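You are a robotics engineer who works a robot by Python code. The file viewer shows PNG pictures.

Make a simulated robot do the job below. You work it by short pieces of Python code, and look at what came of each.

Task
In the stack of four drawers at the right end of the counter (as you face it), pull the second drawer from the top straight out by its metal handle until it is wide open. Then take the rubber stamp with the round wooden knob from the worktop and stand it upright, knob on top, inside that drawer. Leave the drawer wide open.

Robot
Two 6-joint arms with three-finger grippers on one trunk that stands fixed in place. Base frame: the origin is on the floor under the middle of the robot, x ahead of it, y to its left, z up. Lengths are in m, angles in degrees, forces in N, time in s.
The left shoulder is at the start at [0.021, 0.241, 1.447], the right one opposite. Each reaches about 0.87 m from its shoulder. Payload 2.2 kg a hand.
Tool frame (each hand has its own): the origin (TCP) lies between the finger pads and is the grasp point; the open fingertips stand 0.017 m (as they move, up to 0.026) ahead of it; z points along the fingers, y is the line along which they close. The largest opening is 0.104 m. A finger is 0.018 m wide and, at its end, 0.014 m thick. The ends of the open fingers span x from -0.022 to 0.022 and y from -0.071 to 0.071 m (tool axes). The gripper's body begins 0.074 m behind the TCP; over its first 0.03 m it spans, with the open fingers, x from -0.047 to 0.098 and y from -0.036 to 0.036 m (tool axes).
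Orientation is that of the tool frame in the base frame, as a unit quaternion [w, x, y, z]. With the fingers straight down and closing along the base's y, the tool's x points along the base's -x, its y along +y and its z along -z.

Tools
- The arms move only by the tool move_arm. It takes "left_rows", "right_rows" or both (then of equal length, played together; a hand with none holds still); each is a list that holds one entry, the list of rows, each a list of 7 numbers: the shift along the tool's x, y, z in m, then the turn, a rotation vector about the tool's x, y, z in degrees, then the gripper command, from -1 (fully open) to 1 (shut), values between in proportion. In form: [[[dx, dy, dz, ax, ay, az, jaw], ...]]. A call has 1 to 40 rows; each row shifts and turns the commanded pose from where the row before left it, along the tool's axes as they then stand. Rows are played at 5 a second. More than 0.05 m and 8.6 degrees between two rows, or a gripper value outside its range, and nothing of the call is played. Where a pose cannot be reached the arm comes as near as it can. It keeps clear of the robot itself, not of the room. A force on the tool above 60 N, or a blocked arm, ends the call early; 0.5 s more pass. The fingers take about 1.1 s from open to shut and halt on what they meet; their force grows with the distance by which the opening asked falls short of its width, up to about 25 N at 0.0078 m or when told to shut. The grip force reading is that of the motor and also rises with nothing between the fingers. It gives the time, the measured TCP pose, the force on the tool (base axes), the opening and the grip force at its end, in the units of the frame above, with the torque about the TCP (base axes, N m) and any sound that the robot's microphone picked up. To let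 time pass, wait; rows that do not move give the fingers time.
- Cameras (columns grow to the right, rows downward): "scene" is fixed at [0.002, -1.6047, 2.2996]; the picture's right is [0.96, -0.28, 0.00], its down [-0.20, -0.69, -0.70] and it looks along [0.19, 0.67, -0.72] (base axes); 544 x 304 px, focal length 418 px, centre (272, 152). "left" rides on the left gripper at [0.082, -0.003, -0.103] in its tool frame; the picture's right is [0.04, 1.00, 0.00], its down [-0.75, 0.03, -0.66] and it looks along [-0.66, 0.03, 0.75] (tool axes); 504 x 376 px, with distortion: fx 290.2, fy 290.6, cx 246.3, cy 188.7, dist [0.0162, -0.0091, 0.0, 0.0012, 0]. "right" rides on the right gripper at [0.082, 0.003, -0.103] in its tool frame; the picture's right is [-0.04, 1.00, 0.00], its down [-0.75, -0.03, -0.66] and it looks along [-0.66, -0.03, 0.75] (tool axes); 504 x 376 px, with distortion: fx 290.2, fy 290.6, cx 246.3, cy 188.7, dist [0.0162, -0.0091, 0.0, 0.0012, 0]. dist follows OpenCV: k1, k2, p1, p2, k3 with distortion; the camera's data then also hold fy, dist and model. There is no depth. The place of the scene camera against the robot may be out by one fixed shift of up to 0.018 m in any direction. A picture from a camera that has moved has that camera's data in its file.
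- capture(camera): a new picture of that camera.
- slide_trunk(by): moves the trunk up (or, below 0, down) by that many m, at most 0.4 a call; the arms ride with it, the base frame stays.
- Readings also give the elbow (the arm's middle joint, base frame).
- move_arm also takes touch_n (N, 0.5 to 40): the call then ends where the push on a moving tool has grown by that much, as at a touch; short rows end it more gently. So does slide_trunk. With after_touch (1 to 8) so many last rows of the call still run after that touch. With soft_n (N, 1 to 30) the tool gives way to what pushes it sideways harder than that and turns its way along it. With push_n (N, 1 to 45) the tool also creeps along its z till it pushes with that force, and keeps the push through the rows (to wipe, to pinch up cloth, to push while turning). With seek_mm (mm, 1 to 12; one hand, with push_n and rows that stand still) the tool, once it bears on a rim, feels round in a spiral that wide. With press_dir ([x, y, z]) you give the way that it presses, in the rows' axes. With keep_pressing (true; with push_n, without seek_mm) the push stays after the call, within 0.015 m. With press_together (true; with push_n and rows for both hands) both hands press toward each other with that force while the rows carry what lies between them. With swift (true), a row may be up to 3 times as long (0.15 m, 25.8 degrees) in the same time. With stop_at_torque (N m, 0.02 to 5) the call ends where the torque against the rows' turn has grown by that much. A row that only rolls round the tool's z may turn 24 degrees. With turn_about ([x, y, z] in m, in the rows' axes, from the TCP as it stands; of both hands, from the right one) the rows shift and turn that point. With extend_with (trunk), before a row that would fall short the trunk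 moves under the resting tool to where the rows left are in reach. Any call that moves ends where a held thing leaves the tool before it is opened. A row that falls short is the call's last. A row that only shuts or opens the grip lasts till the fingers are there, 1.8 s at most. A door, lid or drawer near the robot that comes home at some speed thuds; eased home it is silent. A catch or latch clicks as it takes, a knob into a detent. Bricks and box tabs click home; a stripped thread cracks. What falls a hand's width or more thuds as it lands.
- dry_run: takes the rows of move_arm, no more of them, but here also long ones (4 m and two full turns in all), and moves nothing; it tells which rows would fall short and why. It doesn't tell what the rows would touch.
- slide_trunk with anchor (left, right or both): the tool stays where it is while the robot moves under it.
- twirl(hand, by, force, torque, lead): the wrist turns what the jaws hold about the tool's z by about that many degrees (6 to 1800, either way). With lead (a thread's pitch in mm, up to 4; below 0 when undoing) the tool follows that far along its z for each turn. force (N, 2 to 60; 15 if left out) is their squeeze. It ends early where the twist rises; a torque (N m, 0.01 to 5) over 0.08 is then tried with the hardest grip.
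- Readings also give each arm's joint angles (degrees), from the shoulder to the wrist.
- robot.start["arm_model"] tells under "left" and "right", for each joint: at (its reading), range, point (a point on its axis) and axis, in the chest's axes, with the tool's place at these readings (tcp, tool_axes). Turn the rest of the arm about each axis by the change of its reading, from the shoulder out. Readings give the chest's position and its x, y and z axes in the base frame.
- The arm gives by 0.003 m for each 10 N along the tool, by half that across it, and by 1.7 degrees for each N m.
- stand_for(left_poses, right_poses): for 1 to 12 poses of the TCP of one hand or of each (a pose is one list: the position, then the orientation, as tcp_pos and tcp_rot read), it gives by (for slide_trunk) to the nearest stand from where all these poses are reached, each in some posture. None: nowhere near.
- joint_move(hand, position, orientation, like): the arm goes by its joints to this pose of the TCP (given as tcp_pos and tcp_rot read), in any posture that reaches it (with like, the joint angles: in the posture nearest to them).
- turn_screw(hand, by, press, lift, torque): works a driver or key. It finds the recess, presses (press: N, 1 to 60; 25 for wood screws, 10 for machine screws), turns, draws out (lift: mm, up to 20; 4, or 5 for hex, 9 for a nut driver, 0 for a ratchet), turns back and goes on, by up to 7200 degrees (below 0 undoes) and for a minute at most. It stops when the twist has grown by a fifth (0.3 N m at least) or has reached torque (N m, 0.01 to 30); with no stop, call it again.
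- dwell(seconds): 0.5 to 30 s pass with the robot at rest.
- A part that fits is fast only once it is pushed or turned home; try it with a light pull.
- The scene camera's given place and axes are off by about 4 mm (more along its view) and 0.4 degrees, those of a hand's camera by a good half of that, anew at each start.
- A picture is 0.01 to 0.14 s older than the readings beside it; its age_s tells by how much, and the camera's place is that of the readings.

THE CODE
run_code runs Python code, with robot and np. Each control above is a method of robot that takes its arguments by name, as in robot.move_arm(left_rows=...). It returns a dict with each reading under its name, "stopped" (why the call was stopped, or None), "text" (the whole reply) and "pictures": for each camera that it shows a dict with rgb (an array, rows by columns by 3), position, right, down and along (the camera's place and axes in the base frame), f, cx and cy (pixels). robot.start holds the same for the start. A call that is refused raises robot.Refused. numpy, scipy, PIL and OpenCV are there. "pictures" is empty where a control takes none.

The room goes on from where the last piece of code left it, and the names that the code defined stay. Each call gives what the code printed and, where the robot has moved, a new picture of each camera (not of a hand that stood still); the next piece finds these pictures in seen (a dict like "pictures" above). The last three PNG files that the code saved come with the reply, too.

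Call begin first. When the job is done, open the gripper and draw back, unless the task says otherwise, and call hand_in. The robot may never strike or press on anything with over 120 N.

Request:
begin()

```text
The code runs in /workdir/runs/start0.
time: 0.0
left_tcp_pos: [0.4993, 0.2408, 0.9934]
left_tcp_rot: [0.0, 0.0, 1.0, 0.0]
left_contact_force: [0.0, 0.4, 0.1]
left_moment: [0.03, -0.01, -0.01]
left_grip_width: 0.1038
left_gripper_force: 0.0
left_joint angles: [24.2, 0.0, 0.0, 82.6, 0.0, -106.6, 0.0]
left_elbow: [0.1904, 0.2431, 1.1473]
right_tcp_pos: [0.3549, -0.5185, 1.1637]
right_tcp_rot: [-0.001, 0.0, 1.0, 0.001]
right_contact_force: [0.5, 0.3, -0.1]
right_moment: [0.0, 0.03, 0.0]
right_grip_width: 0.1042
right_gripper_force: 0.1
right_joint angles: [-10.1, 87.8, 0.0, 107.4, 84.9, -80.9, 17.6]
right_elbow: [0.0489, -0.5852, 1.428]
trunk travel left (down, up): [-0.639, 0.103]
chest position: [0.0011, 0.0001, 1.4472]
chest axes: [[1.0, -0.0002, -0.0025], [0.0002, 1.0, 0.0002], [0.0025, -0.0002, 1.0]]
at 0 s; pictures: scene, right, left
```

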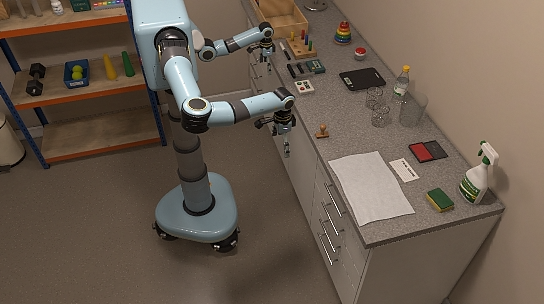

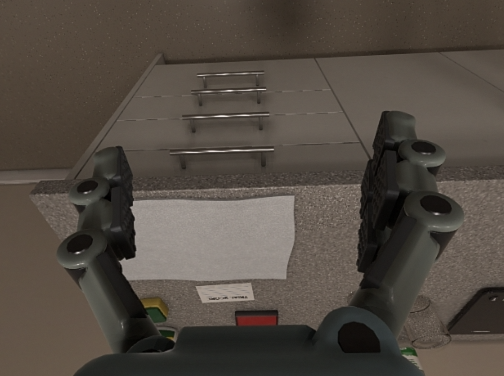

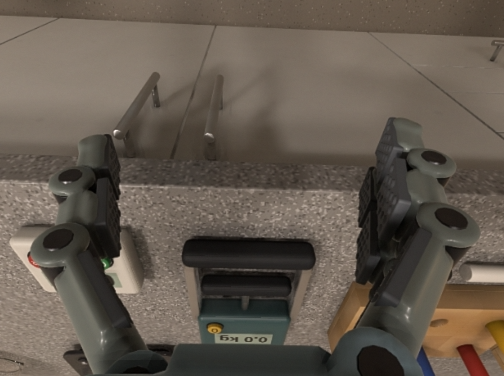

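```python
import cv2, json
from PIL import Image
S=robot.start
print(S.keys())
for k,p in S['pictures'].items():
    print(k,{a:b for a,b in p.items() if a!='rgb'})
print(json.dumps(S['arm_model'],default=lambda o:np.array(o).tolist()))
def big(p,name,s=3,box=None):
    im=Image.fromarray(np.asarray(p['rgb']).astype(np.uint8))
    if box: im=im.crop(box)
    im=im.resize((int(im.width*s),int(im.height*s)),Image.BICUBIC); im.save(name)
big(S['pictures']['scene'],'s.png',4,(230,0,544,304))
big(S['pictures']['right'],'r.png',2.5)
```

```text
dict_keys(['stopped', 'text', 'time', 'left_tcp_pos', 'left_tcp_rot', 'left_contact_force', 'left_moment', 'left_grip_width', 'left_gripper_force', 'left_joint angles', 'left_elbow', 'right_tcp_pos', 'right_tcp_rot', 'right_contact_force', 'right_moment', 'right_grip_width', 'right_gripper_force', 'right_joint angles', 'right_elbow', 'trunk travel left (down, up)', 'chest position', 'chest axes', 'pictures', 'arm_model'])
scene {'position': array([ 2.0000e-03, -1.6047e+00,  2.2996e+00]), 'right': array([ 0.9604, -0.2788,  0.    ]), 'down': array([-0.1996, -0.6877, -0.698 ]), 'along': array([ 0.1946,  0.6704, -0.7161]), 'f': 417.6, 'cx': 272.0, 'cy': 152.0, 'age_s': 0.044}
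right {'position': array([ 0.274 , -0.5153,  1.2661]), 'right': array([0.0407, 0.9992, 0.    ]), 'down': array([ 0.7548, -0.0307,  0.6552]), 'along': array([ 0.6547, -0.0266, -0.7554]), 'f': 290.2, 'cx': 246.3, 'cy': 188.7, 'fy': 290.6, 'dist': array([ 0.0162, -0.0091,  0.    ,  0.0012,  0.    ]), 'model': 'radial', 'age_s': 0.041}
left {'position': array([0.4181, 0.2369, 1.0973]), 'right': array([-4.050e-02,  9.992e-01,  2.000e-04]), 'down': array([0.7544, 0.0304, 0.6557]), 'along': array([ 0.6552,  0.0267, -0.755 ]), 'f': 290.2, 'cx': 246.3, 'cy': 188.7, 'fy': 290.6, 'dist': array([ 0.0162, -0.0091,  0.    ,  0.0012,  0.    ]), 'model': 'radial', 'age_s': 0.046}
{"left": {"at": [24.17, 0.0, 0.0, 82.57, 0.0, -106.62, 0.0], "range": [[-66.0, 170.0], [-23.0, 147.0], [0.0, 0.0], [2.0, 144.0], [-164.0, 164.0], [-115.0, 115.0], [-172.0, 172.0]], "point": [[0.0195, 0.1704, 0.0002], [0.0195, 0.2414, 0.0002], [0.0617, 0.2414, -0.0937], [0.1879, 0.2414, -0.3004], [0.2938, 0.2414, -0.3003], [0.5, 0.2414, -0.2381], [0.5002, 0.2414, -0.2931]], "axis": [[0.0, -1.0, 0.0002], [0.9122, 0.0001, 0.4098], [0.0, 0.0, 0.0], [0.0, -1.0, 0.0002], [-0.9575, 0.0, -0.2884], [0.0, -1.0, 0.0001], [-0.0026, 0.0001, 1.0]], "slides": [false, false, false, false, false, false, false], "tcp": [0.5006, 0.2414, -0.4503], "tool_axes": [[-1.0, 0.0, -0.0026], [0.0, 1.0, -0.0001], [0.0026, -0.0001, -1.0]]}, "right": {"at": [-10.09, 87.82, 0.0, 107.41, 84.89, -80.94, 17.62], "range": [[-66.0, 170.0], [-23.0, 147.0], [0.0, 0.0], [2.0, 144.0], [-164.0, 164.0], [-115.0, 115.0], [-172.0, 172.0]], "point": [[0.0195, -0.17, 0.0003], [0.0195, -0.241, 0.0003], [0.0189, -0.3438, -0.0036], [0.0472, -0.5839, -0.0178], [0.1514, -0.5826, -0.0363], [0.3542, -0.5182, -0.0698], [0.3543, -0.5182, -0.1248]], "axis": [[0.0, -1.0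, 0.0002], [-0.9846, 0.0, 0.1748], [0.0, 0.0, 0.0], [0.1747, -0.0379, 0.9839], [0.9415, 0.2989, -0.1557], [0.3026, -0.9531, 0.0], [0.0018, 0.0006, -1.0]], "slides": [false, false, false, false, false, false, false], "tcp": [0.3546, -0.5181, -0.282], "tool_axes": [[-1.0, 0.0, -0.0018], [0.0, 1.0, 0.0006], [0.0018, 0.0006, -1.0]]}}
at 0 s; pictures: s.png, r.png
```

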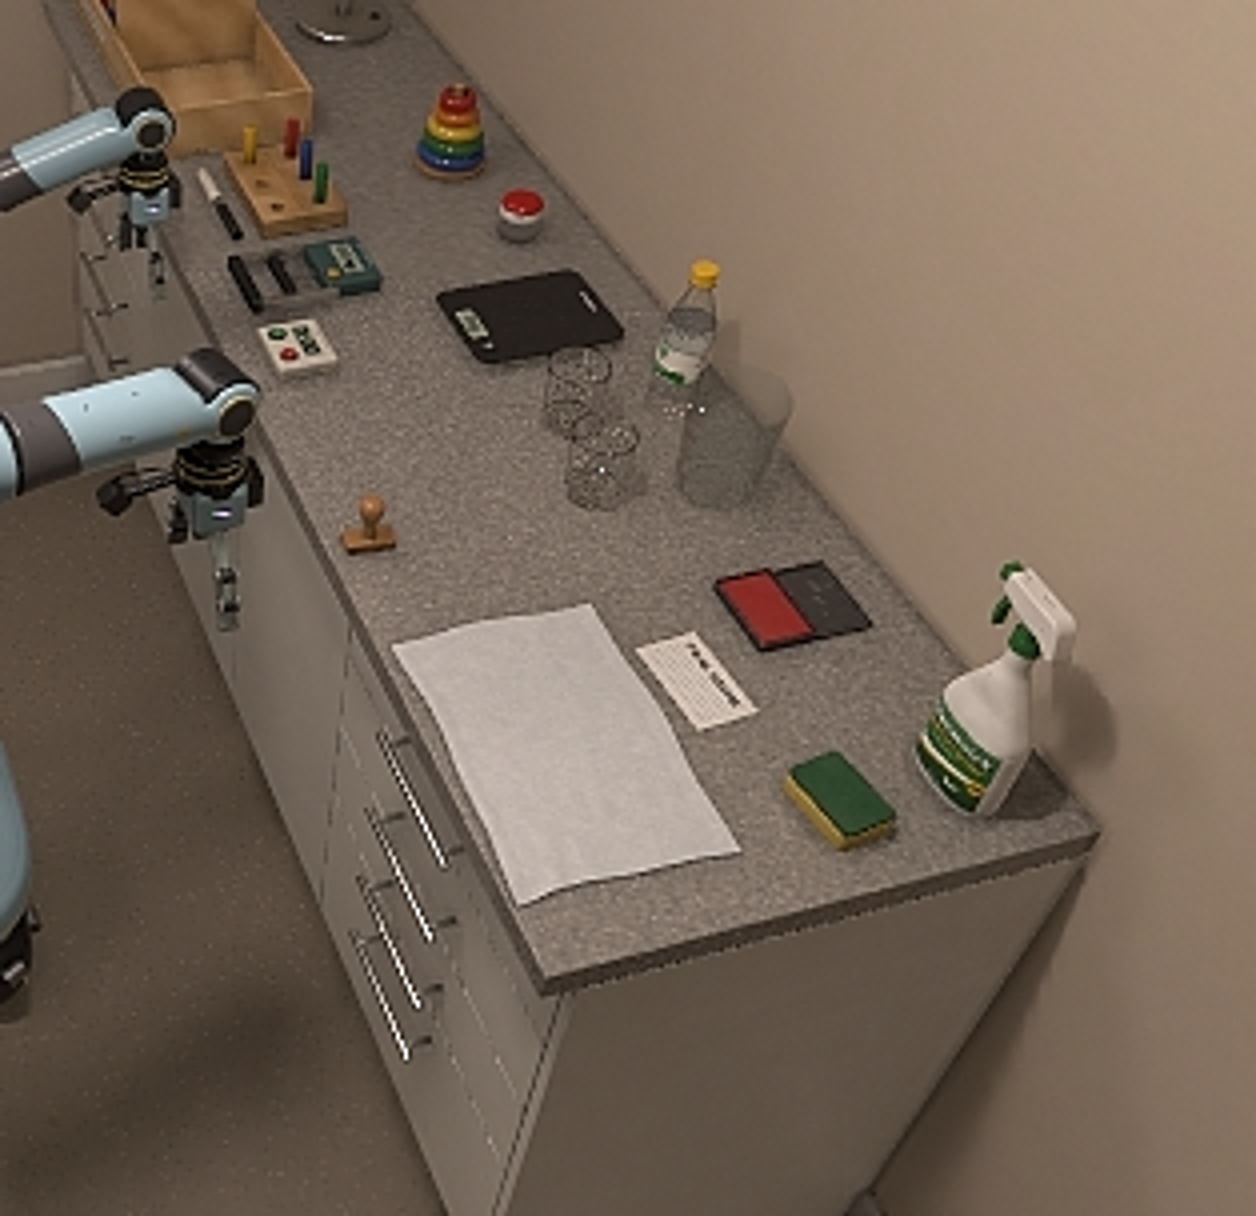

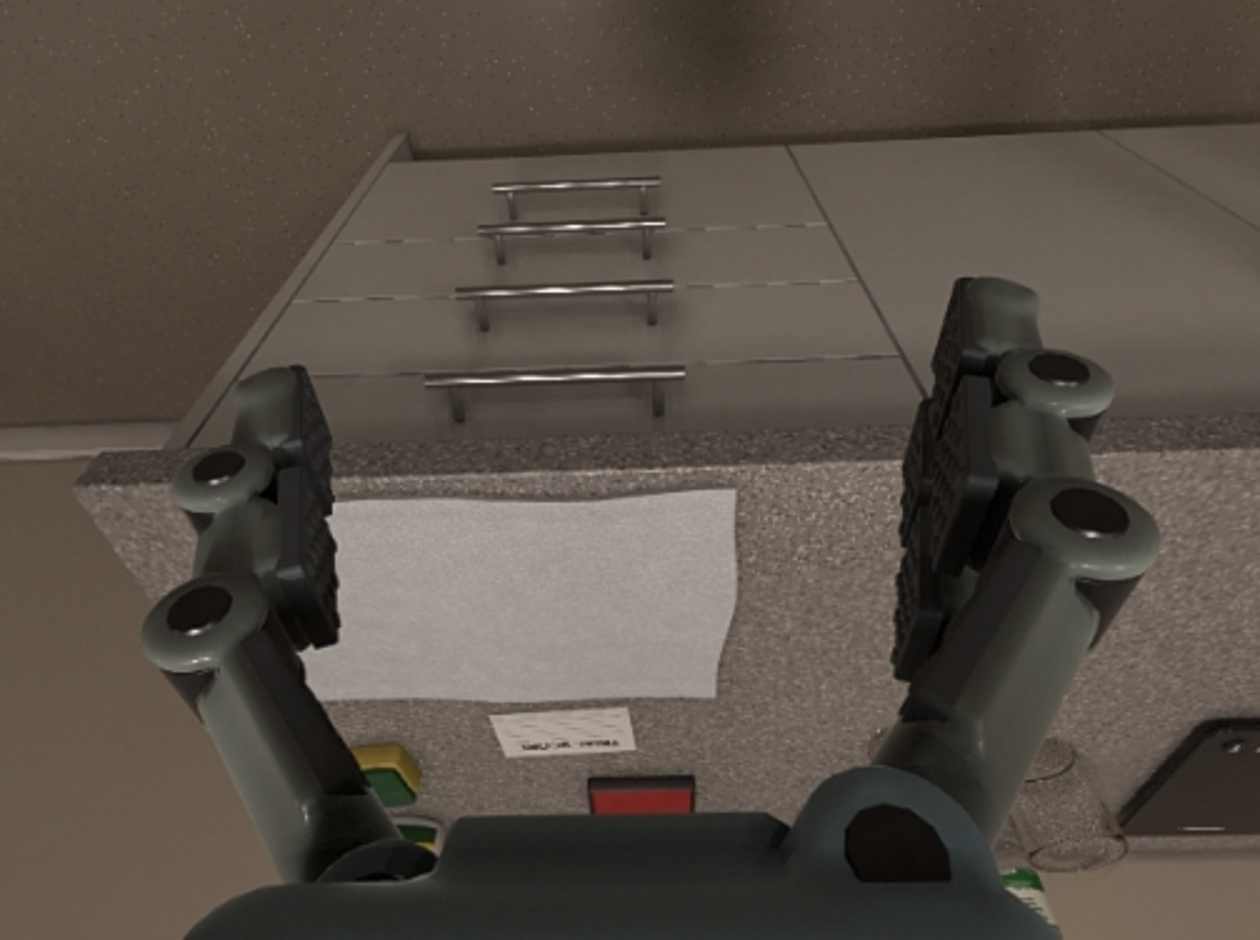

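```python
from scipy.spatial.transform import Rotation as Rot
np.set_printoptions(precision=4,suppress=True)
def ray(p,u,v):
    if 'dist' in p:
        K=np.array([[p['f'],0,p['cx']],[0,p['fy'],p['cy']],[0,0,1]])
        x,y=cv2.undistortPoints(np.array([[[u,v]]],float),K,np.array(p['dist']))[0,0]
    else:
        x,y=(u-p['cx'])/p['f'],(v-p['cy'])/p['f']
    d=np.array(p['right'])*x+np.array(p['down'])*y+np.array(p['along'])
    return np.array(p['position']),d/np.linalg.norm(d)
def tri(*rs):
    A=np.zeros((3,3));b=np.zeros(3)
    for o,d in rs:
        M=np.eye(3)-np.outer(d,d);A+=M;b+=M@o
    X=np.linalg.solve(A,b)
    return X,[float(round(np.linalg.norm(np.cross(X-o,d)),4)) for o,d in rs]
def onplane(r,ax,val):
    o,d=r; return o+d*(val-o[ax])/d[ax]
def proj(p,X):
    X=np.array(X,float)-p['position']
    c=np.array([X@p['right'],X@p['down'],X@p['along']])
    if 'dist' in p:
        K=np.array([[p['f'],0,p['cx']],[0,p['fy'],p['cy']],[0,0,1]])
        return cv2.projectPoints(c[None],np.zeros(3),np.zeros(3),K,np.array(p['dist']))[0].ravel()
    return np.array([p['cx']+p['f']*c[0]/c[2],p['cy']+p['f']*c[1]/c[2]])
sc=S['pictures']['scene'];rc=S['pictures']['right']
s=lambda X,Y:ray(sc,230+X/4,Y/4)
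r=lambda X,Y:ray(rc,X/2.5,Y/2.5)
for n,a,b in [('h1a',(380,732),(685,372)),('h1b',(446,866),(425,381)),('h2a',(367,808),(672,286)),('h2b',(432,940),(456,293)),('h3a',(360,878),(665,223)),('h3b',(419,1006),(479,231)),('h4a',(351,935),(661,181)),('h4b',(408,1058),(493,188)),('corner',(545,980),(76,487)),('paper',(393,647),(736,489)),('paper2',(591,604),(716,696))]:
    print(n,*tri(s(*a),r(*b)))
for z in (0.85,0.88,0.9): print(z,onplane(s(369,545),2,z))
```

```text
h1a [ 0.5826 -0.4736  0.8065] [0.006, 0.006]
h1b [ 0.5814 -0.6709  0.8086] [0.006, 0.006]
h2a [ 0.5786 -0.4766  0.6707] [0.0041, 0.0041]
h2b [ 0.5818 -0.6714  0.6662] [0.006, 0.006]
h3a [ 0.5824 -0.4756  0.5217] [0.0044, 0.0044]
h3b [ 0.5828 -0.6713  0.5242] [0.0052, 0.0052]
h4a [ 0.5832 -0.474   0.3901] [0.0025, 0.0025]
h4b [ 0.5815 -0.6721  0.4028] [0.0052, 0.0052]
corner [ 0.5832 -0.8827  0.912 ] [0.0028, 0.0028]
paper [ 0.5991 -0.4475  0.9191] [0.0053, 0.0053]
paper2 [ 0.8456 -0.4473  0.917 ] [0.0055, 0.0055]
0.85 [ 0.6697 -0.2118  0.85  ]
0.88 [ 0.6558 -0.2406  0.88  ]
0.9 [ 0.6466 -0.2599  0.9   ]
at 0 s; pictures: none, as the robot has not moved
```

```python
def q2R(q): return Rot.from_quat([q[1],q[2],q[3],q[0]]).as_matrix()
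def R2q(R):
    x,y,z,w=Rot.from_matrix(R).as_quat(); return [float(w),float(x),float(y),float(z)]
def mkR(z,y):
    z=np.array(z,float);z/=np.linalg.norm(z);y=np.array(y,float);y-=z*(y@z);y/=np.linalg.norm(y)
    return np.c_[np.cross(y,z),y,z]
def pose(p,R): return [float(v) for v in p]+R2q(R)
for pitch in (0,15,30,45):
  for sg in (1,-1):
    a=np.radians(pitch)
    R=mkR([np.cos(a),0,-np.sin(a)],[0,0,sg])
    ps=[pose([x,-0.574,0.667],R) for x in (0.59,0.5,0.4,0.3,0.2,0.12)]
    try:
        o=robot.stand_for(right_poses=ps); print(pitch,sg,o['text'])
    except Exception as e: print(pitch,sg,e)
```

```text
0 1 by: None
0 -1 by: None
15 1 by: None
15 -1 by: None
30 1 by: None
30 -1 by: None
45 1 by: None
45 -1 by: None
at 0 s; pictures: scene
```

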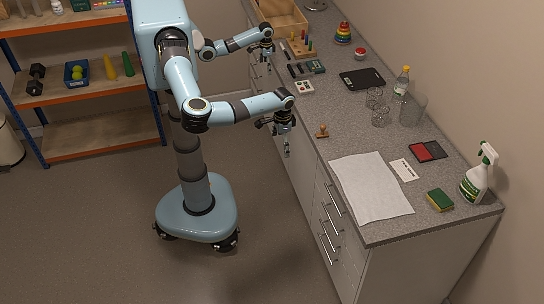

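```python
for pitch in (0,20,40,60):
  for sg in (1,-1):
    a=np.radians(pitch)
    R=mkR([np.cos(a),0,-np.sin(a)],[0,0,sg])
    out=[]
    for x in (0.59,0.5,0.4,0.3,0.2,0.12):
        o=robot.stand_for(right_poses=[pose([x,-0.574,0.667],R)]); out.append(o.get('by'))
    print(pitch,sg,out)
print(o)
```

```text
0 1 [-0.5, -0.4, -0.4, -0.4, -0.4, -0.3]
0 -1 [-0.5, -0.4, -0.4, -0.4, -0.4, -0.3]
20 1 [-0.5, -0.4, -0.3, -0.3, -0.3, -0.3]
20 -1 [-0.5, -0.4, -0.3, -0.3, -0.3, -0.3]
40 1 [-0.5, -0.4, -0.3, -0.3, -0.2, -0.2]
40 -1 [-0.5, -0.4, -0.3, -0.3, -0.2, -0.2]
60 1 [-0.5, -0.4, -0.3, -0.2, -0.2, -0.2]
60 -1 [-0.5, -0.4, -0.3, -0.2, -0.2, -0.2]
{'stopped': None, 'text': 'by: -0.2', 'by': -0.2, 'pictures': {}}
at 0 s; pictures: scene
```

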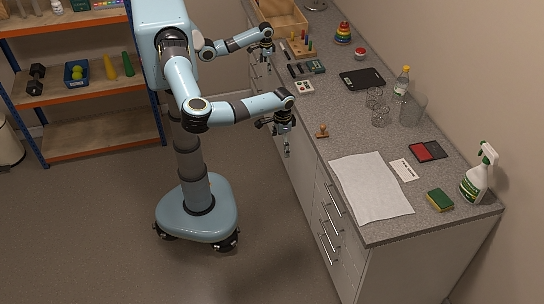

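```python
from scipy.optimize import least_squares
AM=S['arm_model']
IDX=[0,1,3,4,5,6]
def fk(hand,q,chestz=1.4472,full=False):
    m=AM[hand]; R=np.eye(3);t=np.zeros(3);pts=[]
    for i in range(7):
        ax=np.array(m['axis'][i]);p=np.array(m['point'][i])
        pts.append(R@p+t+[0.001,0,chestz])
        if i==2: continue
        Ri=Rot.from_rotvec(ax/np.linalg.norm(ax)*np.radians(q[i]-m['at'][i])).as_matrix()
        t=R@(p-Ri@p)+t;R=R@Ri
    P=R@np.array(m['tcp'])+t+[0.001,0,chestz]; Rt=R@np.array(m['tool_axes']).T
    return (P,Rt,pts) if full else (P,Rt)
def ik(hand,p,R,chestz,q0):
    rg=np.array(AM[hand]['range'])[IDX]
    def f(x):
        q=np.zeros(7);q[IDX]=x
        P,Rt=fk(hand,q,chestz)
        return np.r_[(P-p),0.3*Rot.from_matrix(Rt@R.T).as_rotvec()]
    x0=np.clip(np.array(q0,float)[IDX],rg[:,0]+.1,rg[:,1]-.1)
    o=least_squares(f,x0,bounds=(rg[:,0],rg[:,1]),x_scale=50,max_nfev=60)
    q=np.zeros(7);q[IDX]=o.x
    return q,np.linalg.norm(o.fun)
def allik(hand,p,R,chestz,n=12):
    rng=np.random.default_rng(0);rg=np.array(AM[hand]['range']);sol=[]
    for i in range(n):
        q,e=ik(hand,np.array(p),R,chestz,rng.uniform(rg[:,0],rg[:,1]))
        if e<1e-3 and not any(np.abs(q-s_).max()<3 for s_ in sol): sol.append(q)
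    return sol
np.set_printoptions(precision=3,suppress=True,linewidth=160)
import time;t0=time.time()
for dz in (-0.5,):
  for pitch in (0,25,45):
    a=np.radians(pitch)
    R=mkR([np.cos(a),0,-np.sin(a)],[0,0,1])
    for q in allik('right',[0.585,-0.574,0.667],R,1.447+dz,8):
        print('dz',dz,'pitch',pitch)
        for x in (0.585,0.5,0.4,0.3,0.25,0.2,0.15):
            q,e=ik('right',np.array([x,-0.574,0.667]),R,1.447+dz,q)
            print('  ',x,q.round(0),round(e,3),fk('right',q,1.447+dz,True)[2][3])
print(time.time()-t0)
```

```text
dz -0.5 pitch 0
   0.585 [  4.  47.   0.  75. -16.  12. 153.] 0.0 [ 0.069 -0.493  0.718]
   0.5 [-20.  63.   0.  90.  62.  20.  91.] 0.0 [-0.005 -0.546  0.789]
   0.4 [-60.  90.   0.  97.  94.  62.  81.] 0.019 [ 0.036 -0.584  0.921]
   0.3 [-66.  80.   0.  97.  82.  71.  83.] 0.054 [-0.023 -0.579  0.895]
   0.25 [-66.  72.   0.  94.  73.  72.  86.] 0.071 [-0.064 -0.567  0.877]
   0.2 [-66.  65.   0.  89.  64.  76.  91.] 0.087 [-0.098 -0.553  0.861]
   0.15 [-66.  59.   0.  82.  56.  81.  97.] 0.1 [-0.127 -0.536  0.848]
dz -0.5 pitch 25
   0.585 [   8.   54.    0.   83. -116.   30. -101.] 0.0 [ 0.079 -0.519  0.752]
   0.5 [ -24.   80.    0.   96. -164.    7.  -26.] 0.009 [ 0.025 -0.579  0.881]
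   0.4 [ -49.   90.    0.   98.  -74.  -30. -108.] 0.078 [ 0.041 -0.584  0.924]
   0.3 [ -66.   85.    0.   99.  -86.  -52. -102.] 0.123 [ 0.007 -0.583  0.908]
   0.25 [-66.  77.   0.  96. -98. -53. -98.] 0.141 [-0.038 -0.575  0.888]
   0.2 [ -66.   70.    0.   89. -114.  -57.  -86.] 0.158 [-0.076 -0.563  0.871]
   0.15 [ -66.   64.    0.   78. -129.  -66.  -74.] 0.172 [-0.105 -0.549  0.858]
dz -0.5 pitch 25
   0.585 [  8.  54.   0.  83.  64. -30.  79.] 0.0 [ 0.079 -0.519  0.752]
   0.5 [-25.  82.   0.  97.  -0.  -7. 172.] 0.008 [ 0.027 -0.58   0.889]
   0.4 [-29.  79.   0.  97.  -4.  -7. 172.] 0.095 [ 0.015 -0.577  0.874]
   0.3 [-38.  69.   0. 117. -19. -39. 172.] 0.175 [-0.029 -0.562  0.832]
   0.25 [-49.  62.   0. 131. -35. -55. 172.] 0.2 [-0.082 -0.543  0.817]
   0.2 [-60.  56.   0. 139. -46. -62. 172.] 0.218 [-0.131 -0.526  0.826]
   0.15 [-66.  51.   0. 142. -52. -63. 172.] 0.232 [-0.162 -0.509  0.833]
dz -0.5 pitch 45
   0.585 [  22.   50.    0.   79. -125.   60. -100.] 0.0 [ 0.13  -0.506  0.756]
   0.5 [ -11.   79.    0.   96. -109.   35.  -79.] 0.0 [ 0.038 -0.578  0.879]
   0.4 [ -27.   90.    0.   99. -111.   24.  -67.] 0.082 [ 0.048 -0.584  0.934]
   0.3 [ -40.   89.    0.  108. -160.   26.  -19.] 0.164 [ 0.042 -0.584  0.925]
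   0.25 [ -41.   88.    0.  120. -164.   46.  -15.] 0.198 [ 0.035 -0.584  0.918]
   0.2 [ -43.   88.    0.  133. -164.   65.  -12.] 0.228 [ 0.036 -0.584  0.92 ]
   0.15 [ -46.   91.    0.  144. -164.   79.   -5.] 0.254 [ 0.046 -0.584  0.93 ]
dz -0.5 pitch 45
   0.585 [-57. 130.   0.  79.  71.  10. 150.] 0.0 [ 0.22  -0.505  1.042]
   0.5 [-32. 101.   0.  96.  74. -13. 117.] 0.0 [ 0.08  -0.578  0.986]
   0.4 [-27.  90.   0.  99.  69. -24. 113.] 0.082 [ 0.048 -0.584  0.934]
   0.3 [-43.  89.   0. 110.   8. -28. 172.] 0.163 [ 0.041 -0.584  0.924]
   0.25 [-47.  82.   0. 124.  -2. -51. 172.] 0.194 [ 0.007 -0.581  0.893]
   0.2 [-59.  71.   0. 138. -23. -67. 172.] 0.215 [-0.058 -0.566  0.865]
   0.15 [-66.  66.   0. 142. -31. -71. 172.] 0.228 [-0.094 -0.555  0.863]
dz -0.5 pitch 45
   0.585 [ -57.  130.    0.   79. -109.  -10.  -30.] 0.0 [ 0.22  -0.505  1.042]
   0.5 [ -32.  101.    0.   96. -106.   13.  -63.] 0.0 [ 0.08  -0.578  0.986]
   0.4 [ -27.   90.    0.   99. -111.   24.  -67.] 0.082 [ 0.048 -0.584  0.934]
   0.3 [ -40.   89.    0.  108. -160.   26.  -19.] 0.164 [ 0.042 -0.584  0.925]
   0.25 [ -41.   88.    0.  120. -164.   46.  -15.] 0.198 [ 0.035 -0.584  0.918]
   0.2 [ -43.   88.    0.  133. -164.   65.  -12.] 0.228 [ 0.036 -0.584  0.92 ]
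   0.15 [ -46.   91.    0.  144. -164.   79.   -5.] 0.254 [ 0.046 -0.584  0.93 ]
dz -0.5 pitch 45
   0.585 [ 22.  50.   0.  79.  55. -60.  80.] 0.0 [ 0.13  -0.505  0.756]
   0.5 [-11.  79.   0.  96.  70. -35. 101.] 0.0 [ 0.038 -0.578  0.879]
   0.4 [-27.  90.   0.  99.  69. -24. 113.] 0.082 [ 0.048 -0.584  0.934]
   0.3 [-43.  89.   0. 110.   8. -28. 172.] 0.163 [ 0.041 -0.584  0.924]
   0.25 [-47.  82.   0. 124.  -2. -51. 172.] 0.194 [ 0.007 -0.581  0.893]
   0.2 [-59.  71.   0. 138. -23. -67. 172.] 0.215 [-0.058 -0.566  0.865]
   0.15 [-66.  66.   0. 142. -31. -71. 172.] 0.228 [-0.094 -0.555  0.863]
5.591923236846924
at 0 s; pictures: none, as the robot has not moved
```

```python
for pitch in (0,15):
  for sg in (1,-1):
    a=np.radians(pitch)
    R=mkR([np.cos(a),0,-np.sin(a)],[0,0,sg])
    for q00 in allik('right',[0.585,-0.574,0.667],R,1.447-0.45,8):
      print('pitch',pitch,'sg',sg,q00.round(0))
      q0=q00
      for dz in (-0.45,-0.42,-0.38,-0.34,-0.30):
        q=q0; line=[]
        first=True
        for x in (0.585,0.55,0.5,0.45,0.4,0.35,0.3,0.25,0.2,0.15):
            q,e=ik('right',np.array([x,-0.574,0.667]),R,1.447+dz,q)
            if first: q0=q; first=False
            line.append('%.2f:'%x+(','.join('%d'%v for v in q[IDX]) if e<1e-3 else 'X'))
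        print('  ',dz,' '.join(line))
```

```text
pitch 0 sg 1 [  7.  42.   0.  66. -15.  19. 146.]
   -0.45 0.58:7,41,66,-14,19,145 0.55:-1,45,73,3,17,132 0.50:-14,52,81,33,20,109 0.45:-27,60,88,57,28,93 0.40:-43,69,93,72,42,85 0.35:-64,83,96,86,63,82 0.30:X 0.25:X 0.20:X 0.15:X
   -0.42 0.58:9,38,59,-14,23,142 0.55:1,42,66,-2,22,134 0.50:-10,47,75,20,22,117 0.45:-22,53,82,41,28,102 0.40:-35,59,87,56,36,93 0.35:-48,65,91,66,48,88 0.30:-61,71,93,73,60,85 0.25:X 0.20:X 0.15:X
   -0.38 0.58:14,35,47,-15,31,137 0.55:5,37,56,-6,29,133 0.50:-6,42,66,8,28,124 0.45:-17,46,73,24,30,113 0.40:-28,50,79,38,35,104 0.35:-38,54,83,48,42,97 0.30:-48,57,85,54,50,94 0.25:-57,58,86,56,58,93 0.20:-63,58,86,56,65,93 0.15:X
   -0.34 0.58:22,31,28,-17,43,132 0.55:11,33,42,-10,38,131 0.50:0,37,55,0,35,126 0.45:-11,40,63,12,35,119 0.40:-21,43,69,23,38,112 0.35:-30,46,73,32,43,107 0.30:-39,48,76,38,49,103 0.25:-46,49,77,42,55,101 0.20:-53,48,77,43,61,100 0.15:-58,47,75,42,68,101
   -0.3 0.58:X 0.55:X 0.50:X 0.45:X 0.40:X 0.35:X 0.30:X 0.25:X 0.20:X 0.15:X
pitch 0 sg -1 [  7.  42.   0.  66. -15.  19. -34.]
   -0.45 0.58:7,41,66,-14,19,-34 0.55:-1,45,73,3,17,-47 0.50:-14,52,81,33,20,-70 0.45:-27,60,88,57,28,-86 0.40:-43,69,93,72,42,-94 0.35:-64,83,96,86,63,-97 0.30:X 0.25:X 0.20:X 0.15:X
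   -0.42 0.58:9,38,59,-14,23,-37 0.55:1,42,66,-2,22,-45 0.50:-10,47,75,20,22,-62 0.45:-22,53,82,41,28,-77 0.40:-35,59,87,56,36,-86 0.35:-48,65,91,66,48,-91 0.30:-61,71,93,73,60,-94 0.25:X 0.20:X 0.15:X
   -0.38 0.58:14,35,47,-15,31,-42 0.55:5,37,56,-6,29,-46 0.50:-6,42,66,8,28,-55 0.45:-17,46,73,24,30,-66 0.40:-28,50,79,38,35,-75 0.35:-38,54,83,48,42,-82 0.30:-48,57,85,54,50,-85 0.25:-57,58,86,56,58,-86 0.20:-63,58,86,56,65,-86 0.15:X
   -0.34 0.58:22,31,28,-17,43,-47 0.55:11,33,42,-10,38,-48 0.50:0,37,55,0,35,-53 0.45:-11,40,63,12,35,-60 0.40:-21,43,69,23,38,-67 0.35:-30,46,73,32,43,-72 0.30:-39,48,76,38,49,-76 0.25:-46,49,77,42,55,-78 0.20:-53,48,77,43,61,-79 0.15:-58,47,75,42,68,-78
   -0.3 0.58:X 0.55:X 0.50:X 0.45:X 0.40:X 0.35:X 0.30:X 0.25:X 0.20:X 0.15:X
pitch 15 sg 1 [  6.  47.   0.  75.  92. -15.  43.]
   -0.45 0.58:6,46,74,92,-15,42 0.55:-3,52,81,97,-9,43 0.50:-18,62,89,54,3,97 0.45:-39,78,96,91,24,75 0.40:X 0.35:X 0.30:X 0.25:X 0.20:X 0.15:X
   -0.42 0.58:7,43,69,103,-15,27 0.55:-1,48,76,112,-11,24 0.50:X 0.45:X 0.40:X 0.35:X 0.30:X 0.25:X 0.20:X 0.15:X
   -0.38 0.58:10,39,61,119,-18,6 0.55:1,43,68,127,-14,3 0.50:-10,49,77,160,-10,-21 0.45:X 0.40:X 0.35:X 0.30:X 0.25:X 0.20:X 0.15:X
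   -0.34 0.58:14,35,50,131,-22,-11 0.55:5,38,59,138,-19,-13 0.50:-6,43,68,157,-15,-25 0.45:X 0.40:X 0.35:X 0.30:X 0.25:X 0.20:X 0.15:X
   -0.3 0.58:21,32,34,141,-30,-28 0.55:10,34,46,145,-25,-26 0.50:-1,38,58,157,-22,-31 0.45:X 0.40:X 0.35:X 0.30:X 0.25:X 0.20:X 0.15:X
pitch 15 sg 1 [   6.   47.    0.   75.  -88.   15. -137.]
   -0.45 0.58:6,46,74,-87,15,-137 0.55:-3,52,81,-82,9,-136 0.50:-18,62,89,-125,-3,-82 0.45:-39,78,96,-88,-24,-104 0.40:X 0.35:X 0.30:X 0.25:X 0.20:X 0.15:X
   -0.42 0.58:7,43,69,-76,15,-153 0.55:-1,48,76,-67,11,-155 0.50:X 0.45:-30,65,91,-109,-14,-95 0.40:-52,81,96,-89,-37,-101 0.35:X 0.30:X 0.25:X 0.20:X 0.15:X
   -0.38 0.58:X 0.55:X 0.50:X 0.45:-23,55,84,-145,-12,-68 0.40:-36,62,89,-117,-22,-89 0.35:-51,70,93,-104,-35,-96 0.30:X 0.25:X 0.20:X 0.15:X
   -0.34 0.58:X 0.55:X 0.50:X 0.45:X 0.40:-29,52,81,-145,-19,-70 0.35:-40,57,86,-129,-27,-82 0.30:-51,60,88,-120,-36,-88 0.25:-60,63,90,-116,-45,-90 0.20:X 0.15:X
   -0.3 0.58:X 0.55:X 0.50:X 0.45:X 0.40:X 0.35:-32,48,77,-151,-27,-68 0.30:-41,50,79,-141,-33,-75 0.25:-49,52,81,-136,-40,-79 0.20:-56,52,81,-134,-46,-80 0.15:-61,50,79,-135,-53,-80
pitch 15 sg -1 [   6.   47.    0.   75.   92.  -15. -137.]
   -0.45 0.58:6,46,74,92,-15,-137 0.55:-3,52,81,97,-9,-136 0.50:-18,62,89,54,3,-82 0.45:-39,78,96,91,24,-104 0.40:X 0.35:X 0.30:X 0.25:X 0.20:X 0.15:X
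   -0.42 0.58:7,43,69,103,-15,-152 0.55:-1,48,76,112,-11,-155 0.50:X 0.45:-30,65,91,70,14,-95 0.40:-52,81,96,90,37,-101 0.35:X 0.30:X 0.25:X 0.20:X 0.15:X
   -0.38 0.58:X 0.55:X 0.50:X 0.45:-23,55,84,34,12,-68 0.40:-36,62,89,62,22,-89 0.35:-51,70,93,75,35,-96 0.30:X 0.25:X 0.20:X 0.15:X
   -0.34 0.58:X 0.55:X 0.50:X 0.45:X 0.40:-29,52,81,34,19,-70 0.35:-40,57,86,50,27,-82 0.30:-51,60,88,59,36,-88 0.25:-60,63,90,63,45,-90 0.20:X 0.15:X
   -0.3 0.58:X 0.55:X 0.50:X 0.45:X 0.40:X 0.35:-32,48,77,28,27,-68 0.30:-41,50,79,38,33,-75 0.25:-49,52,81,43,40,-79 0.20:-56,52,81,45,46,-80 0.15:-61,50,79,44,53,-80
pitch 15 sg -1 [  6.  47.   0.  75. -88.  15.  43.]
   -0.45 0.58:6,46,74,-87,15,42 0.55:-3,52,81,-82,9,43 0.50:-18,62,89,-125,-3,97 0.45:-39,78,96,-88,-24,75 0.40:X 0.35:X 0.30:X 0.25:X 0.20:X 0.15:X
   -0.42 0.58:7,43,69,-76,15,26 0.55:-1,48,76,-67,11,24 0.50:-14,55,84,-2,5,-31 0.45:-30,65,91,70,14,-95 0.40:-52,81,96,90,37,-101 0.35:X 0.30:X 0.25:X 0.20:X 0.15:X
   -0.38 0.58:10,39,61,-60,18,6 0.55:1,43,68,-51,14,3 0.50:-10,49,77,-19,10,-21 0.45:-23,55,84,34,12,-68 0.40:-36,62,89,62,22,-89 0.35:-51,70,93,75,35,-96 0.30:X 0.25:X 0.20:X 0.15:X
   -0.34 0.58:14,35,50,-48,22,-11 0.55:5,38,59,-41,19,-13 0.50:-6,43,68,-22,15,-25 0.45:-17,48,76,7,15,-49 0.40:-29,52,81,34,19,-70 0.35:-40,57,86,50,27,-82 0.30:-51,60,88,59,36,-88 0.25:-60,63,90,63,45,-90 0.20:X 0.15:X
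   -0.3 0.58:21,32,33,-38,30,-28 0.55:10,34,46,-34,25,-26 0.50:-1,38,58,-22,22,-31 0.45:-12,42,66,-5,21,-43 0.40:-22,45,72,13,23,-57 0.35:-32,48,77,28,27,-68 0.30:-41,50,79,38,33,-75 0.25:-49,52,81,43,40,-79 0.20:-56,52,81,45,46,-80 0.15:-61,50,79,44,53,-80
at 0 s; pictures: none, as the robot has not moved
```

```python
last=S
def st(o):
    global last
    if 'right_tcp_pos' in o: last=o
    print('stopped:',o['stopped'])
    for l in o['text'].split('\n'):
        if not l.startswith('left_') and not l.startswith('chest axes'): print('  ',l)
    return o
def cur(hand='right'):
    return np.array(last[hand+'_tcp_pos']),q2R(last[hand+'_tcp_rot'])
def rows_to(p1,R1,jaw,hand='right',step=0.03,ang=6,start=None,n=None):
    p0,R0=cur(hand) if start is None else start
    p1=np.array(p1,float)
    if R1 is None: R1=R0
    rv=Rot.from_matrix(R0.T@R1).as_rotvec()
    if n is None: n=int(max(1,np.ceil(np.linalg.norm(p1-p0)/step),np.ceil(np.degrees(np.linalg.norm(rv))/ang)))
    rows=[];R=R0
    for i in range(n):
        d=R.T@((p1-p0)/n)
        rows.append([float(v) for v in d]+[float(v) for v in np.degrees(rv/n)]+[float(jaw)])
        R=R@Rot.from_rotvec(rv/n).as_matrix()
    return rows
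def go(p1,R1,jaw,hand='right',step=0.03,ang=6,**kw):
    return st(robot.move_arm(**{hand+'_rows':[rows_to(p1,R1,jaw,hand,step,ang)]},**kw))
rw=rows_to([0.36,0.26,1.02],None,-1,'left')
print(robot.dry_run(left_rows=[rw])['text'])
o=go([0.36,0.26,1.02],None,-1,'left'); print(o['left_tcp_pos'],o['left_joint angles'])
```

```text
left hand would fall short: row 4, 5 (row 4: joint 5 at its end (1 is at the shoulder); short by 0.021 m and 0.0 degrees; the last pose is in reach with the trunk moved by 0.05 m; with extend_with the robot looks for a place from which the rows are in reach)
stopped: None
   time: 1.4
   left hand out of reach, approached as far as the arm can: row 4 (row 4: joint 5 at its end (1 is at the shoulder); short by 0.025 m and 0.0 degrees)
   right_tcp_pos: [0.3547, -0.5185, 1.164]
   right_tcp_rot: [-0.001, 0.0, 1.0, 0.001]
   right_contact_force: [-0.7, 0.3, -0.4]
   right_moment: [0.01, 0.0, 0.02]
   right_grip_width: 0.1042
   right_gripper_force: 0.1
   right_joint angles: [-10.5, 88.3, 0.0, 107.4, 85.3, -80.5, 17.7]
   right_elbow: [0.0511, -0.5864, 1.4302]
   left joints allow a turn about the tool's z of: [170.0, -170.0]
   trunk travel left (down, up): [-0.639, 0.103]
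   chest position: [0.0008, -0.0, 1.4472]
[0.4132, 0.2531, 1.0105] [10.5, 2.2, 0.0, 105.0, 2.4, -115.0, 0.6]
at 1 s; pictures: scene, left
```

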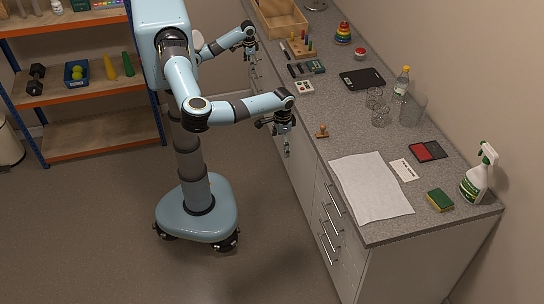

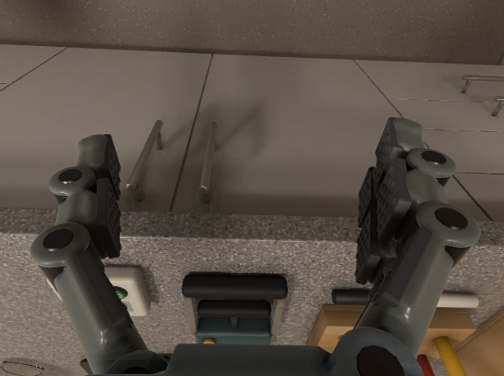

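```python
o=st(robot.slide_trunk(by=-0.35)); print(o['left_tcp_pos'],o['left_contact_force'])
```

```text
stopped: None
   time: 6.2
   right_tcp_pos: [0.3512, -0.5169, 0.7736]
   right_tcp_rot: [-0.06, -0.001, 0.998, 0.002]
   right_contact_force: [0.1, -0.8, -0.4]
   right_moment: [0.02, -0.03, 0.0]
   right_grip_width: 0.1042
   right_gripper_force: 0.1
   right_joint angles: [-10.7, 88.7, 0.0, 107.6, 85.5, -79.7, 17.8]
   right_elbow: [0.0798, -0.5845, 1.0774]
   trunk travel left (down, up): [-0.289, 0.453]
   chest position: [0.0334, -0.0008, 1.0986]
   the left hand was carried 0.02 m aside
[0.3938, 0.253, 0.62] [-0.2, -0.1, 0.3]
at 6 s; pictures: scene, right, left
```

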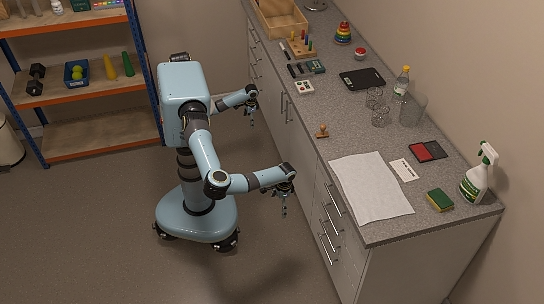

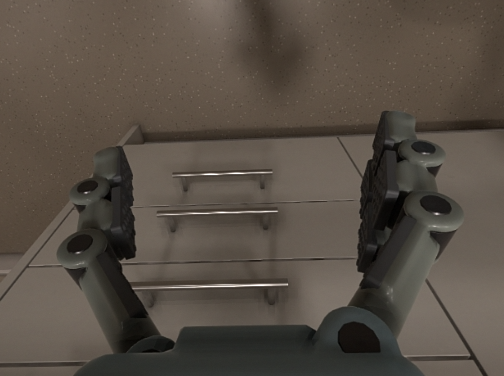

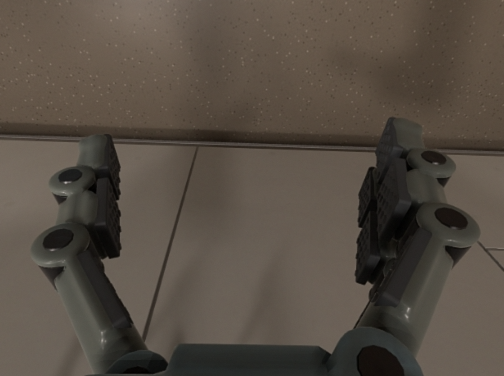

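```python
print(last['chest axes'],last['chest position'])
rc2=seen['right'];big(rc2,'r.png',2.5)
def chest(o=None):
    o=o or last
    return np.array(o['chest position']),np.array(o['chest axes']).T
_fk0=fk
def fk(hand,q,ch=None,full=False):
    c,C=ch if ch is not None else chest()
    P,R,pts=_fk0(hand,q,0,True)
    off=np.array([0.001,0,0])
    P=C@(P-off)+c;R=C@R;pts=[C@(p-off)+c for p in pts]
    return (P,R,pts) if full else (P,R)
print(fk('right',last['right_joint angles']),cur())
Rg=mkR([1,0,0],[0,0,-1])
for q in allik('right',[0.585,-0.574,0.667],Rg,None,8):
    for x in (0.585,0.55,0.5,0.45,0.4,0.35,0.3,0.25,0.2,0.15):
        q,e=ik('right',np.array([x,-0.574,0.667]),Rg,None,q); print(x,q.round(0),round(e,4),fk('right',q,None,True)[2][3])
```

```text
[[0.9919, 0.0, -0.1267], [0.0, 1.0, 0.0002], [0.1267, -0.0002, 0.9919]] [0.0334, -0.0008, 1.0986]
(array([ 0.351, -0.517,  0.774]), array([[-0.993, -0.001, -0.118],
       [-0.001,  1.   ,  0.003],
       [ 0.118,  0.003, -0.993]])) (array([ 0.351, -0.517,  0.774]), array([[-0.993, -0.002, -0.12 ],
       [-0.002,  1.   ,  0.004],
       [ 0.12 ,  0.004, -0.993]]))
0.585 [ 17.  35.   0.  47. -10.  35. -48.] 0.0 [ 0.132 -0.437  0.824]
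0.55 [  9.  37.   0.  55.  -2.  34. -51.] 0.0 [ 0.091 -0.449  0.824]
0.5 [ -2.  41.   0.  64.  11.  34. -59.] 0.0 [ 0.04  -0.466  0.835]
0.45 [-13.  44.   0.  71.  24.  36. -67.] 0.0 [-0.002 -0.481  0.855]
0.4 [-22.  47.   0.  75.  34.  41. -74.] 0.0 [-0.036 -0.494  0.879]
0.35 [-31.  50.   0.  79.  41.  47. -78.] 0.0 [-0.062 -0.503  0.904]
0.3 [-40.  51.   0.  80.  45.  53. -81.] 0.0 [-0.084 -0.509  0.927]
0.25 [-47.  51.   0.  81.  47.  60. -81.] 0.0 [-0.102 -0.51   0.946]
0.2 [-52.  50.   0.  79.  46.  66. -81.] 0.0 [-0.12  -0.506  0.959]
0.15 [-56.  48.   0.  77.  44.  72. -80.] 0.0 [-0.137 -0.498  0.967]
at 6 s; pictures: r.png
```

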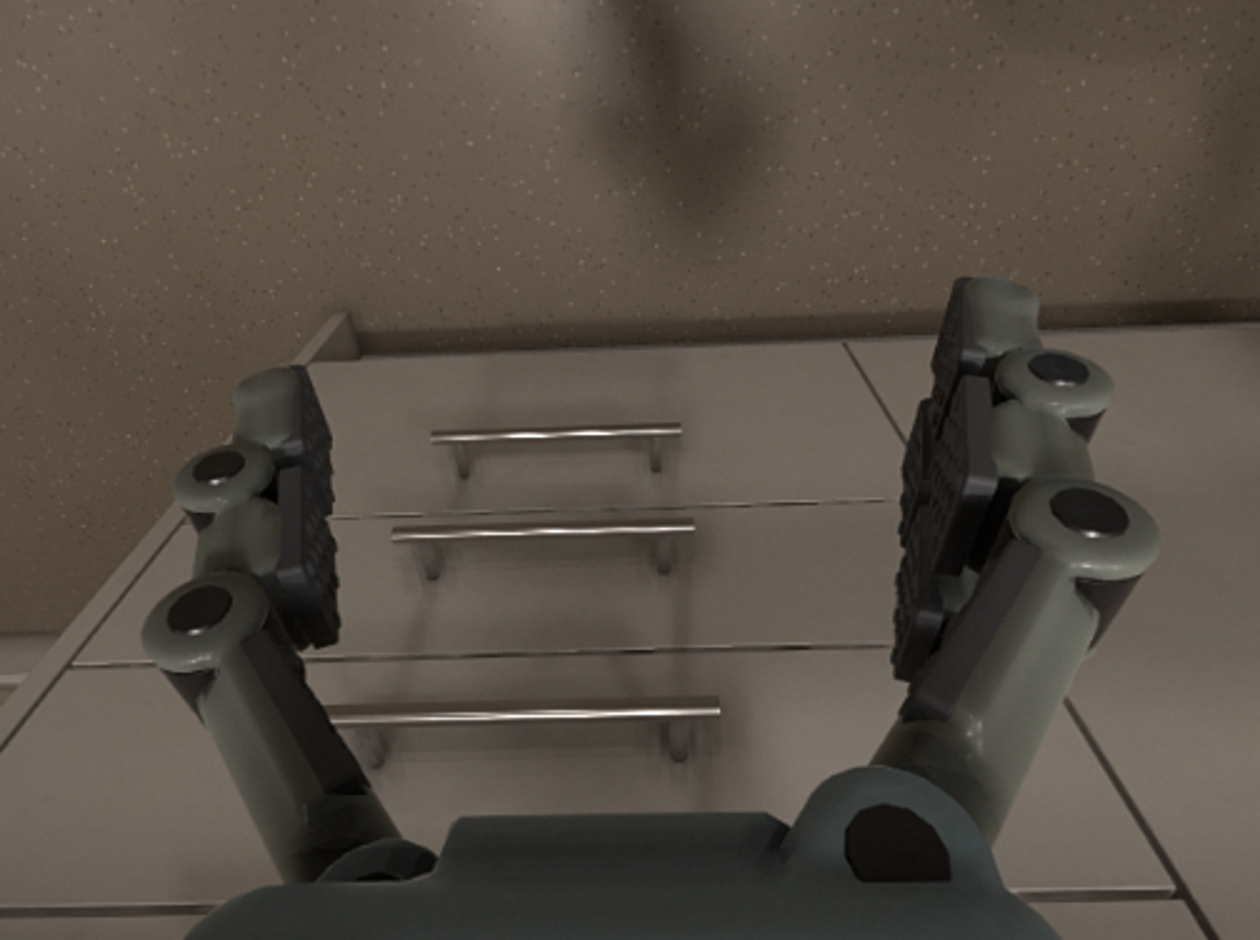

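```python
r2=lambda X,Y:ray(rc2,X/2.5-0.3,Y/2.5-0.3)
r=lambda X,Y:ray(rc,X/2.5-0.3,Y/2.5-0.3)
np.set_printoptions(precision=4)
for n,a,b in [('h2a',(720,706),(672,286)),('h3a',(694,526),(665,223)),('h3b',(392,536),(479,231)),('h4a',(681,429),(661,181)),('h4b',(431,438),(493,188)),('post2a',(679,755),(652,320)),('post2b',(375,762),(484,327)),('gap12',(1174,892),(899,355)),('gap34',(887,500),(826,224))]:
    print(n,*tri(r2(*a),r(*b)))
q,e=ik('right',np.array([0.46,-0.574,0.667]),Rg,None,[-13,44,0,71,24,36,-67])
o=st(robot.joint_move(hand='right',position=[0.46,-0.574,0.667],orientation=R2q(Rg),like=[float(v) for v in q]))
```

```text
h2a [ 0.5837 -0.4752  0.6497] [0.0017, 0.0017]
h3a [ 0.5828 -0.4751  0.5067] [0.0011, 0.0011]
h3b [ 0.5835 -0.6757  0.5068] [0.0001, 0.0001]
h4a [ 0.5825 -0.4742  0.3819] [0.0006, 0.0006]
h4b [ 0.5821 -0.676   0.3836] [0.0004, 0.0004]
post2a [ 0.6151 -0.4948  0.655 ] [0.0009, 0.0009]
post2b [ 0.6174 -0.6547  0.6532] [0.001, 0.001]
gap12 [ 0.62   -0.2845  0.7233] [0.0001, 0.0001]
gap34 [ 0.6437 -0.2884  0.3958] [0.0153, 0.0153]
stopped: None
   time: 9.1
   right_tcp_pos: [0.46, -0.5734, 0.6671]
   right_tcp_rot: [-0.501, 0.499, -0.498, 0.501]
   right_contact_force: [1.2, -0.4, 0.3]
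   right_moment: [0.02, 0.03, -0.02]
   right_grip_width: 0.1042
   right_gripper_force: 0.1
   right_joint angles: [-10.6, 43.8, 0.0, 69.8, 21.8, 35.5, -65.8]
   right_elbow: [0.0076, -0.4802, 0.8488]
   trunk travel left (down, up): [-0.289, 0.453]
   chest position: [0.0323, 0.0008, 1.0952]
at 9 s; pictures: scene, right
```

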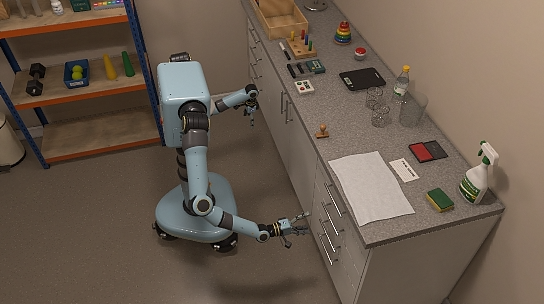

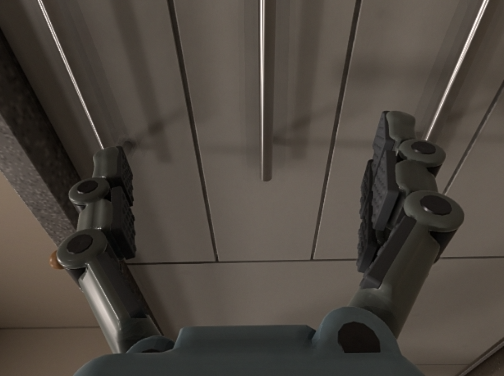

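```python
rc3=seen['right'];big(rc3,'r.png',2.5)
g=np.asarray(rc3['rgb']).astype(int).mean(2)
for v in (20,80,140,170): print(v,g[v,252:278].round(0))
print(tri(r2(720,706),r(672,286),ray(rc3,266.3,180)))
for v,u in ((20,262.3),(100,264.3),(175,266.2)): print(onplane(ray(rc3,u,v),0,0.583))
print(onplane(ray(rc3,217,261),0,0.617),onplane(ray(rc3,312,260),0,0.617))
```

```text
20 [ 81.  80.  79.  80.  82.  82.  62.  66. 175. 249. 140. 197. 120.  55.  50.  50.  51.  52.  51.  54.  55.  56.  56.  63.  73.  72.]
80 [ 82.  81.  80.  80.  82.  81.  75.  60. 117. 204. 233. 137.  68.  53.  52.  51.  52.  53.  55.  55.  56.  57.  72.  76.  75.  75.]
140 [ 82.  82.  81.  80.  80.  80.  81.  71.  76. 118. 194.  80.  51.  50.  48.  48.  50.  50.  51.  53.  57.  52.  51.  53.  54.  54.]
170 [ 93.  93.  93.  90.  91.  92.  92.  86.  82. 101. 125.  70.  55.  55.  54.  53.  53.  53.  56.  65.  83.  89.  88.  86.  89.  91.]
(array([ 0.5812, -0.4744,  0.6512]), [0.0007, 0.0032, 0.0028])
[ 0.583  -0.6111  0.6538]
[ 0.583  -0.5539  0.6523]
[ 0.583  -0.4759  0.6503]
[ 0.617  -0.2855  0.7225] [ 0.617  -0.2835  0.5791]
at 9 s; pictures: r.png
```

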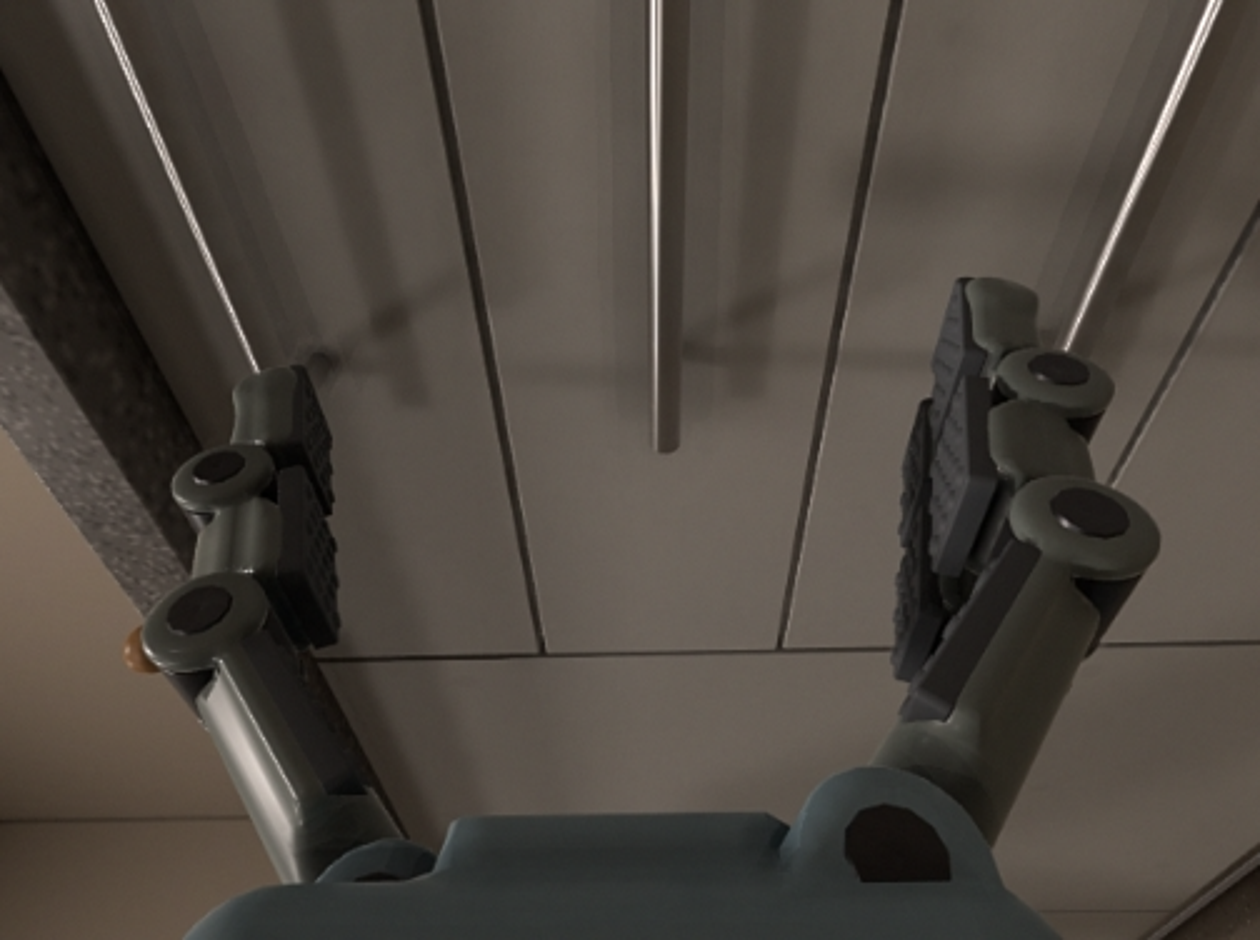

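```python
o=go([0.545,-0.575,0.652],Rg,0.0,step=0.015)
```

```text
stopped: None
   time: 10.9
   right_tcp_pos: [0.5429, -0.5754, 0.6489]
   right_tcp_rot: [0.5, -0.5, 0.501, -0.5]
   right_contact_force: [0.0, 1.2, -0.3]
   right_moment: [-0.04, 0.06, 0.0]
   right_grip_width: 0.0518
   right_gripper_force: 0.1
   right_joint angles: [10.2, 36.1, 0.0, 50.7, -3.0, 37.0, -51.5]
   right_elbow: [0.0968, -0.4444, 0.819]
   right joints allow a turn about the tool's z of: [220.0, -120.0]
   trunk travel left (down, up): [-0.289, 0.453]
   chest position: [0.0322, 0.0008, 1.0952]
at 11 s; pictures: scene, right
```

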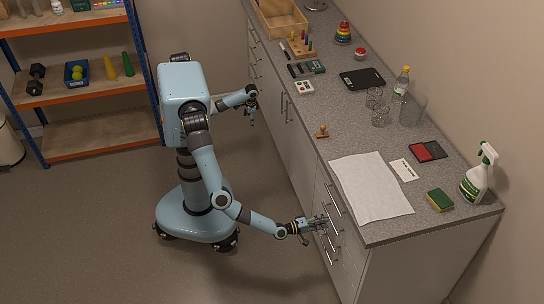

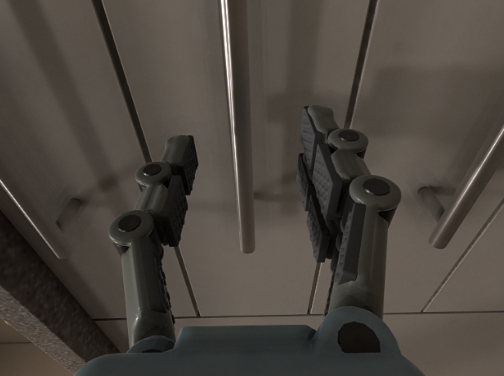

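```python
rc4=seen['right']
print(tri(ray(rc4,247.5,250.5),ray(rc3,266.3,179)))
for v,u in ((20,234.5),(150,241.8),(240,247)): print(onplane(ray(rc4,u,v),0,0.583))
o=go([0.584,-0.575,0.652],Rg,0.0,step=0.01,touch_n=6)
```

```text
(array([ 0.5807, -0.4726,  0.6502]), [0.0002, 0.0002])
[ 0.583  -0.6311  0.6493]
[ 0.583  -0.5646  0.6496]
[ 0.583  -0.4826  0.65  ]
stopped: None
   time: 12.9
   right_tcp_pos: [0.5864, -0.5757, 0.6547]
   right_tcp_rot: [0.5, -0.5, 0.501, -0.5]
   right_contact_force: [0.3, 0.0, -0.2]
   right_moment: [0.02, 0.01, 0.0]
   right_grip_width: 0.0518
   right_gripper_force: 0.0
   right_joint angles: [20.0, 33.8, 0.0, 41.3, -11.4, 38.7, -47.8]
   right_elbow: [0.1444, -0.4351, 0.8266]
   right joints allow a turn about the tool's z of: [220.0, -120.0]
   trunk travel left (down, up): [-0.289, 0.453]
   chest position: [0.0324, 0.0009, 1.0952]
at 13 s; pictures: scene, right
```

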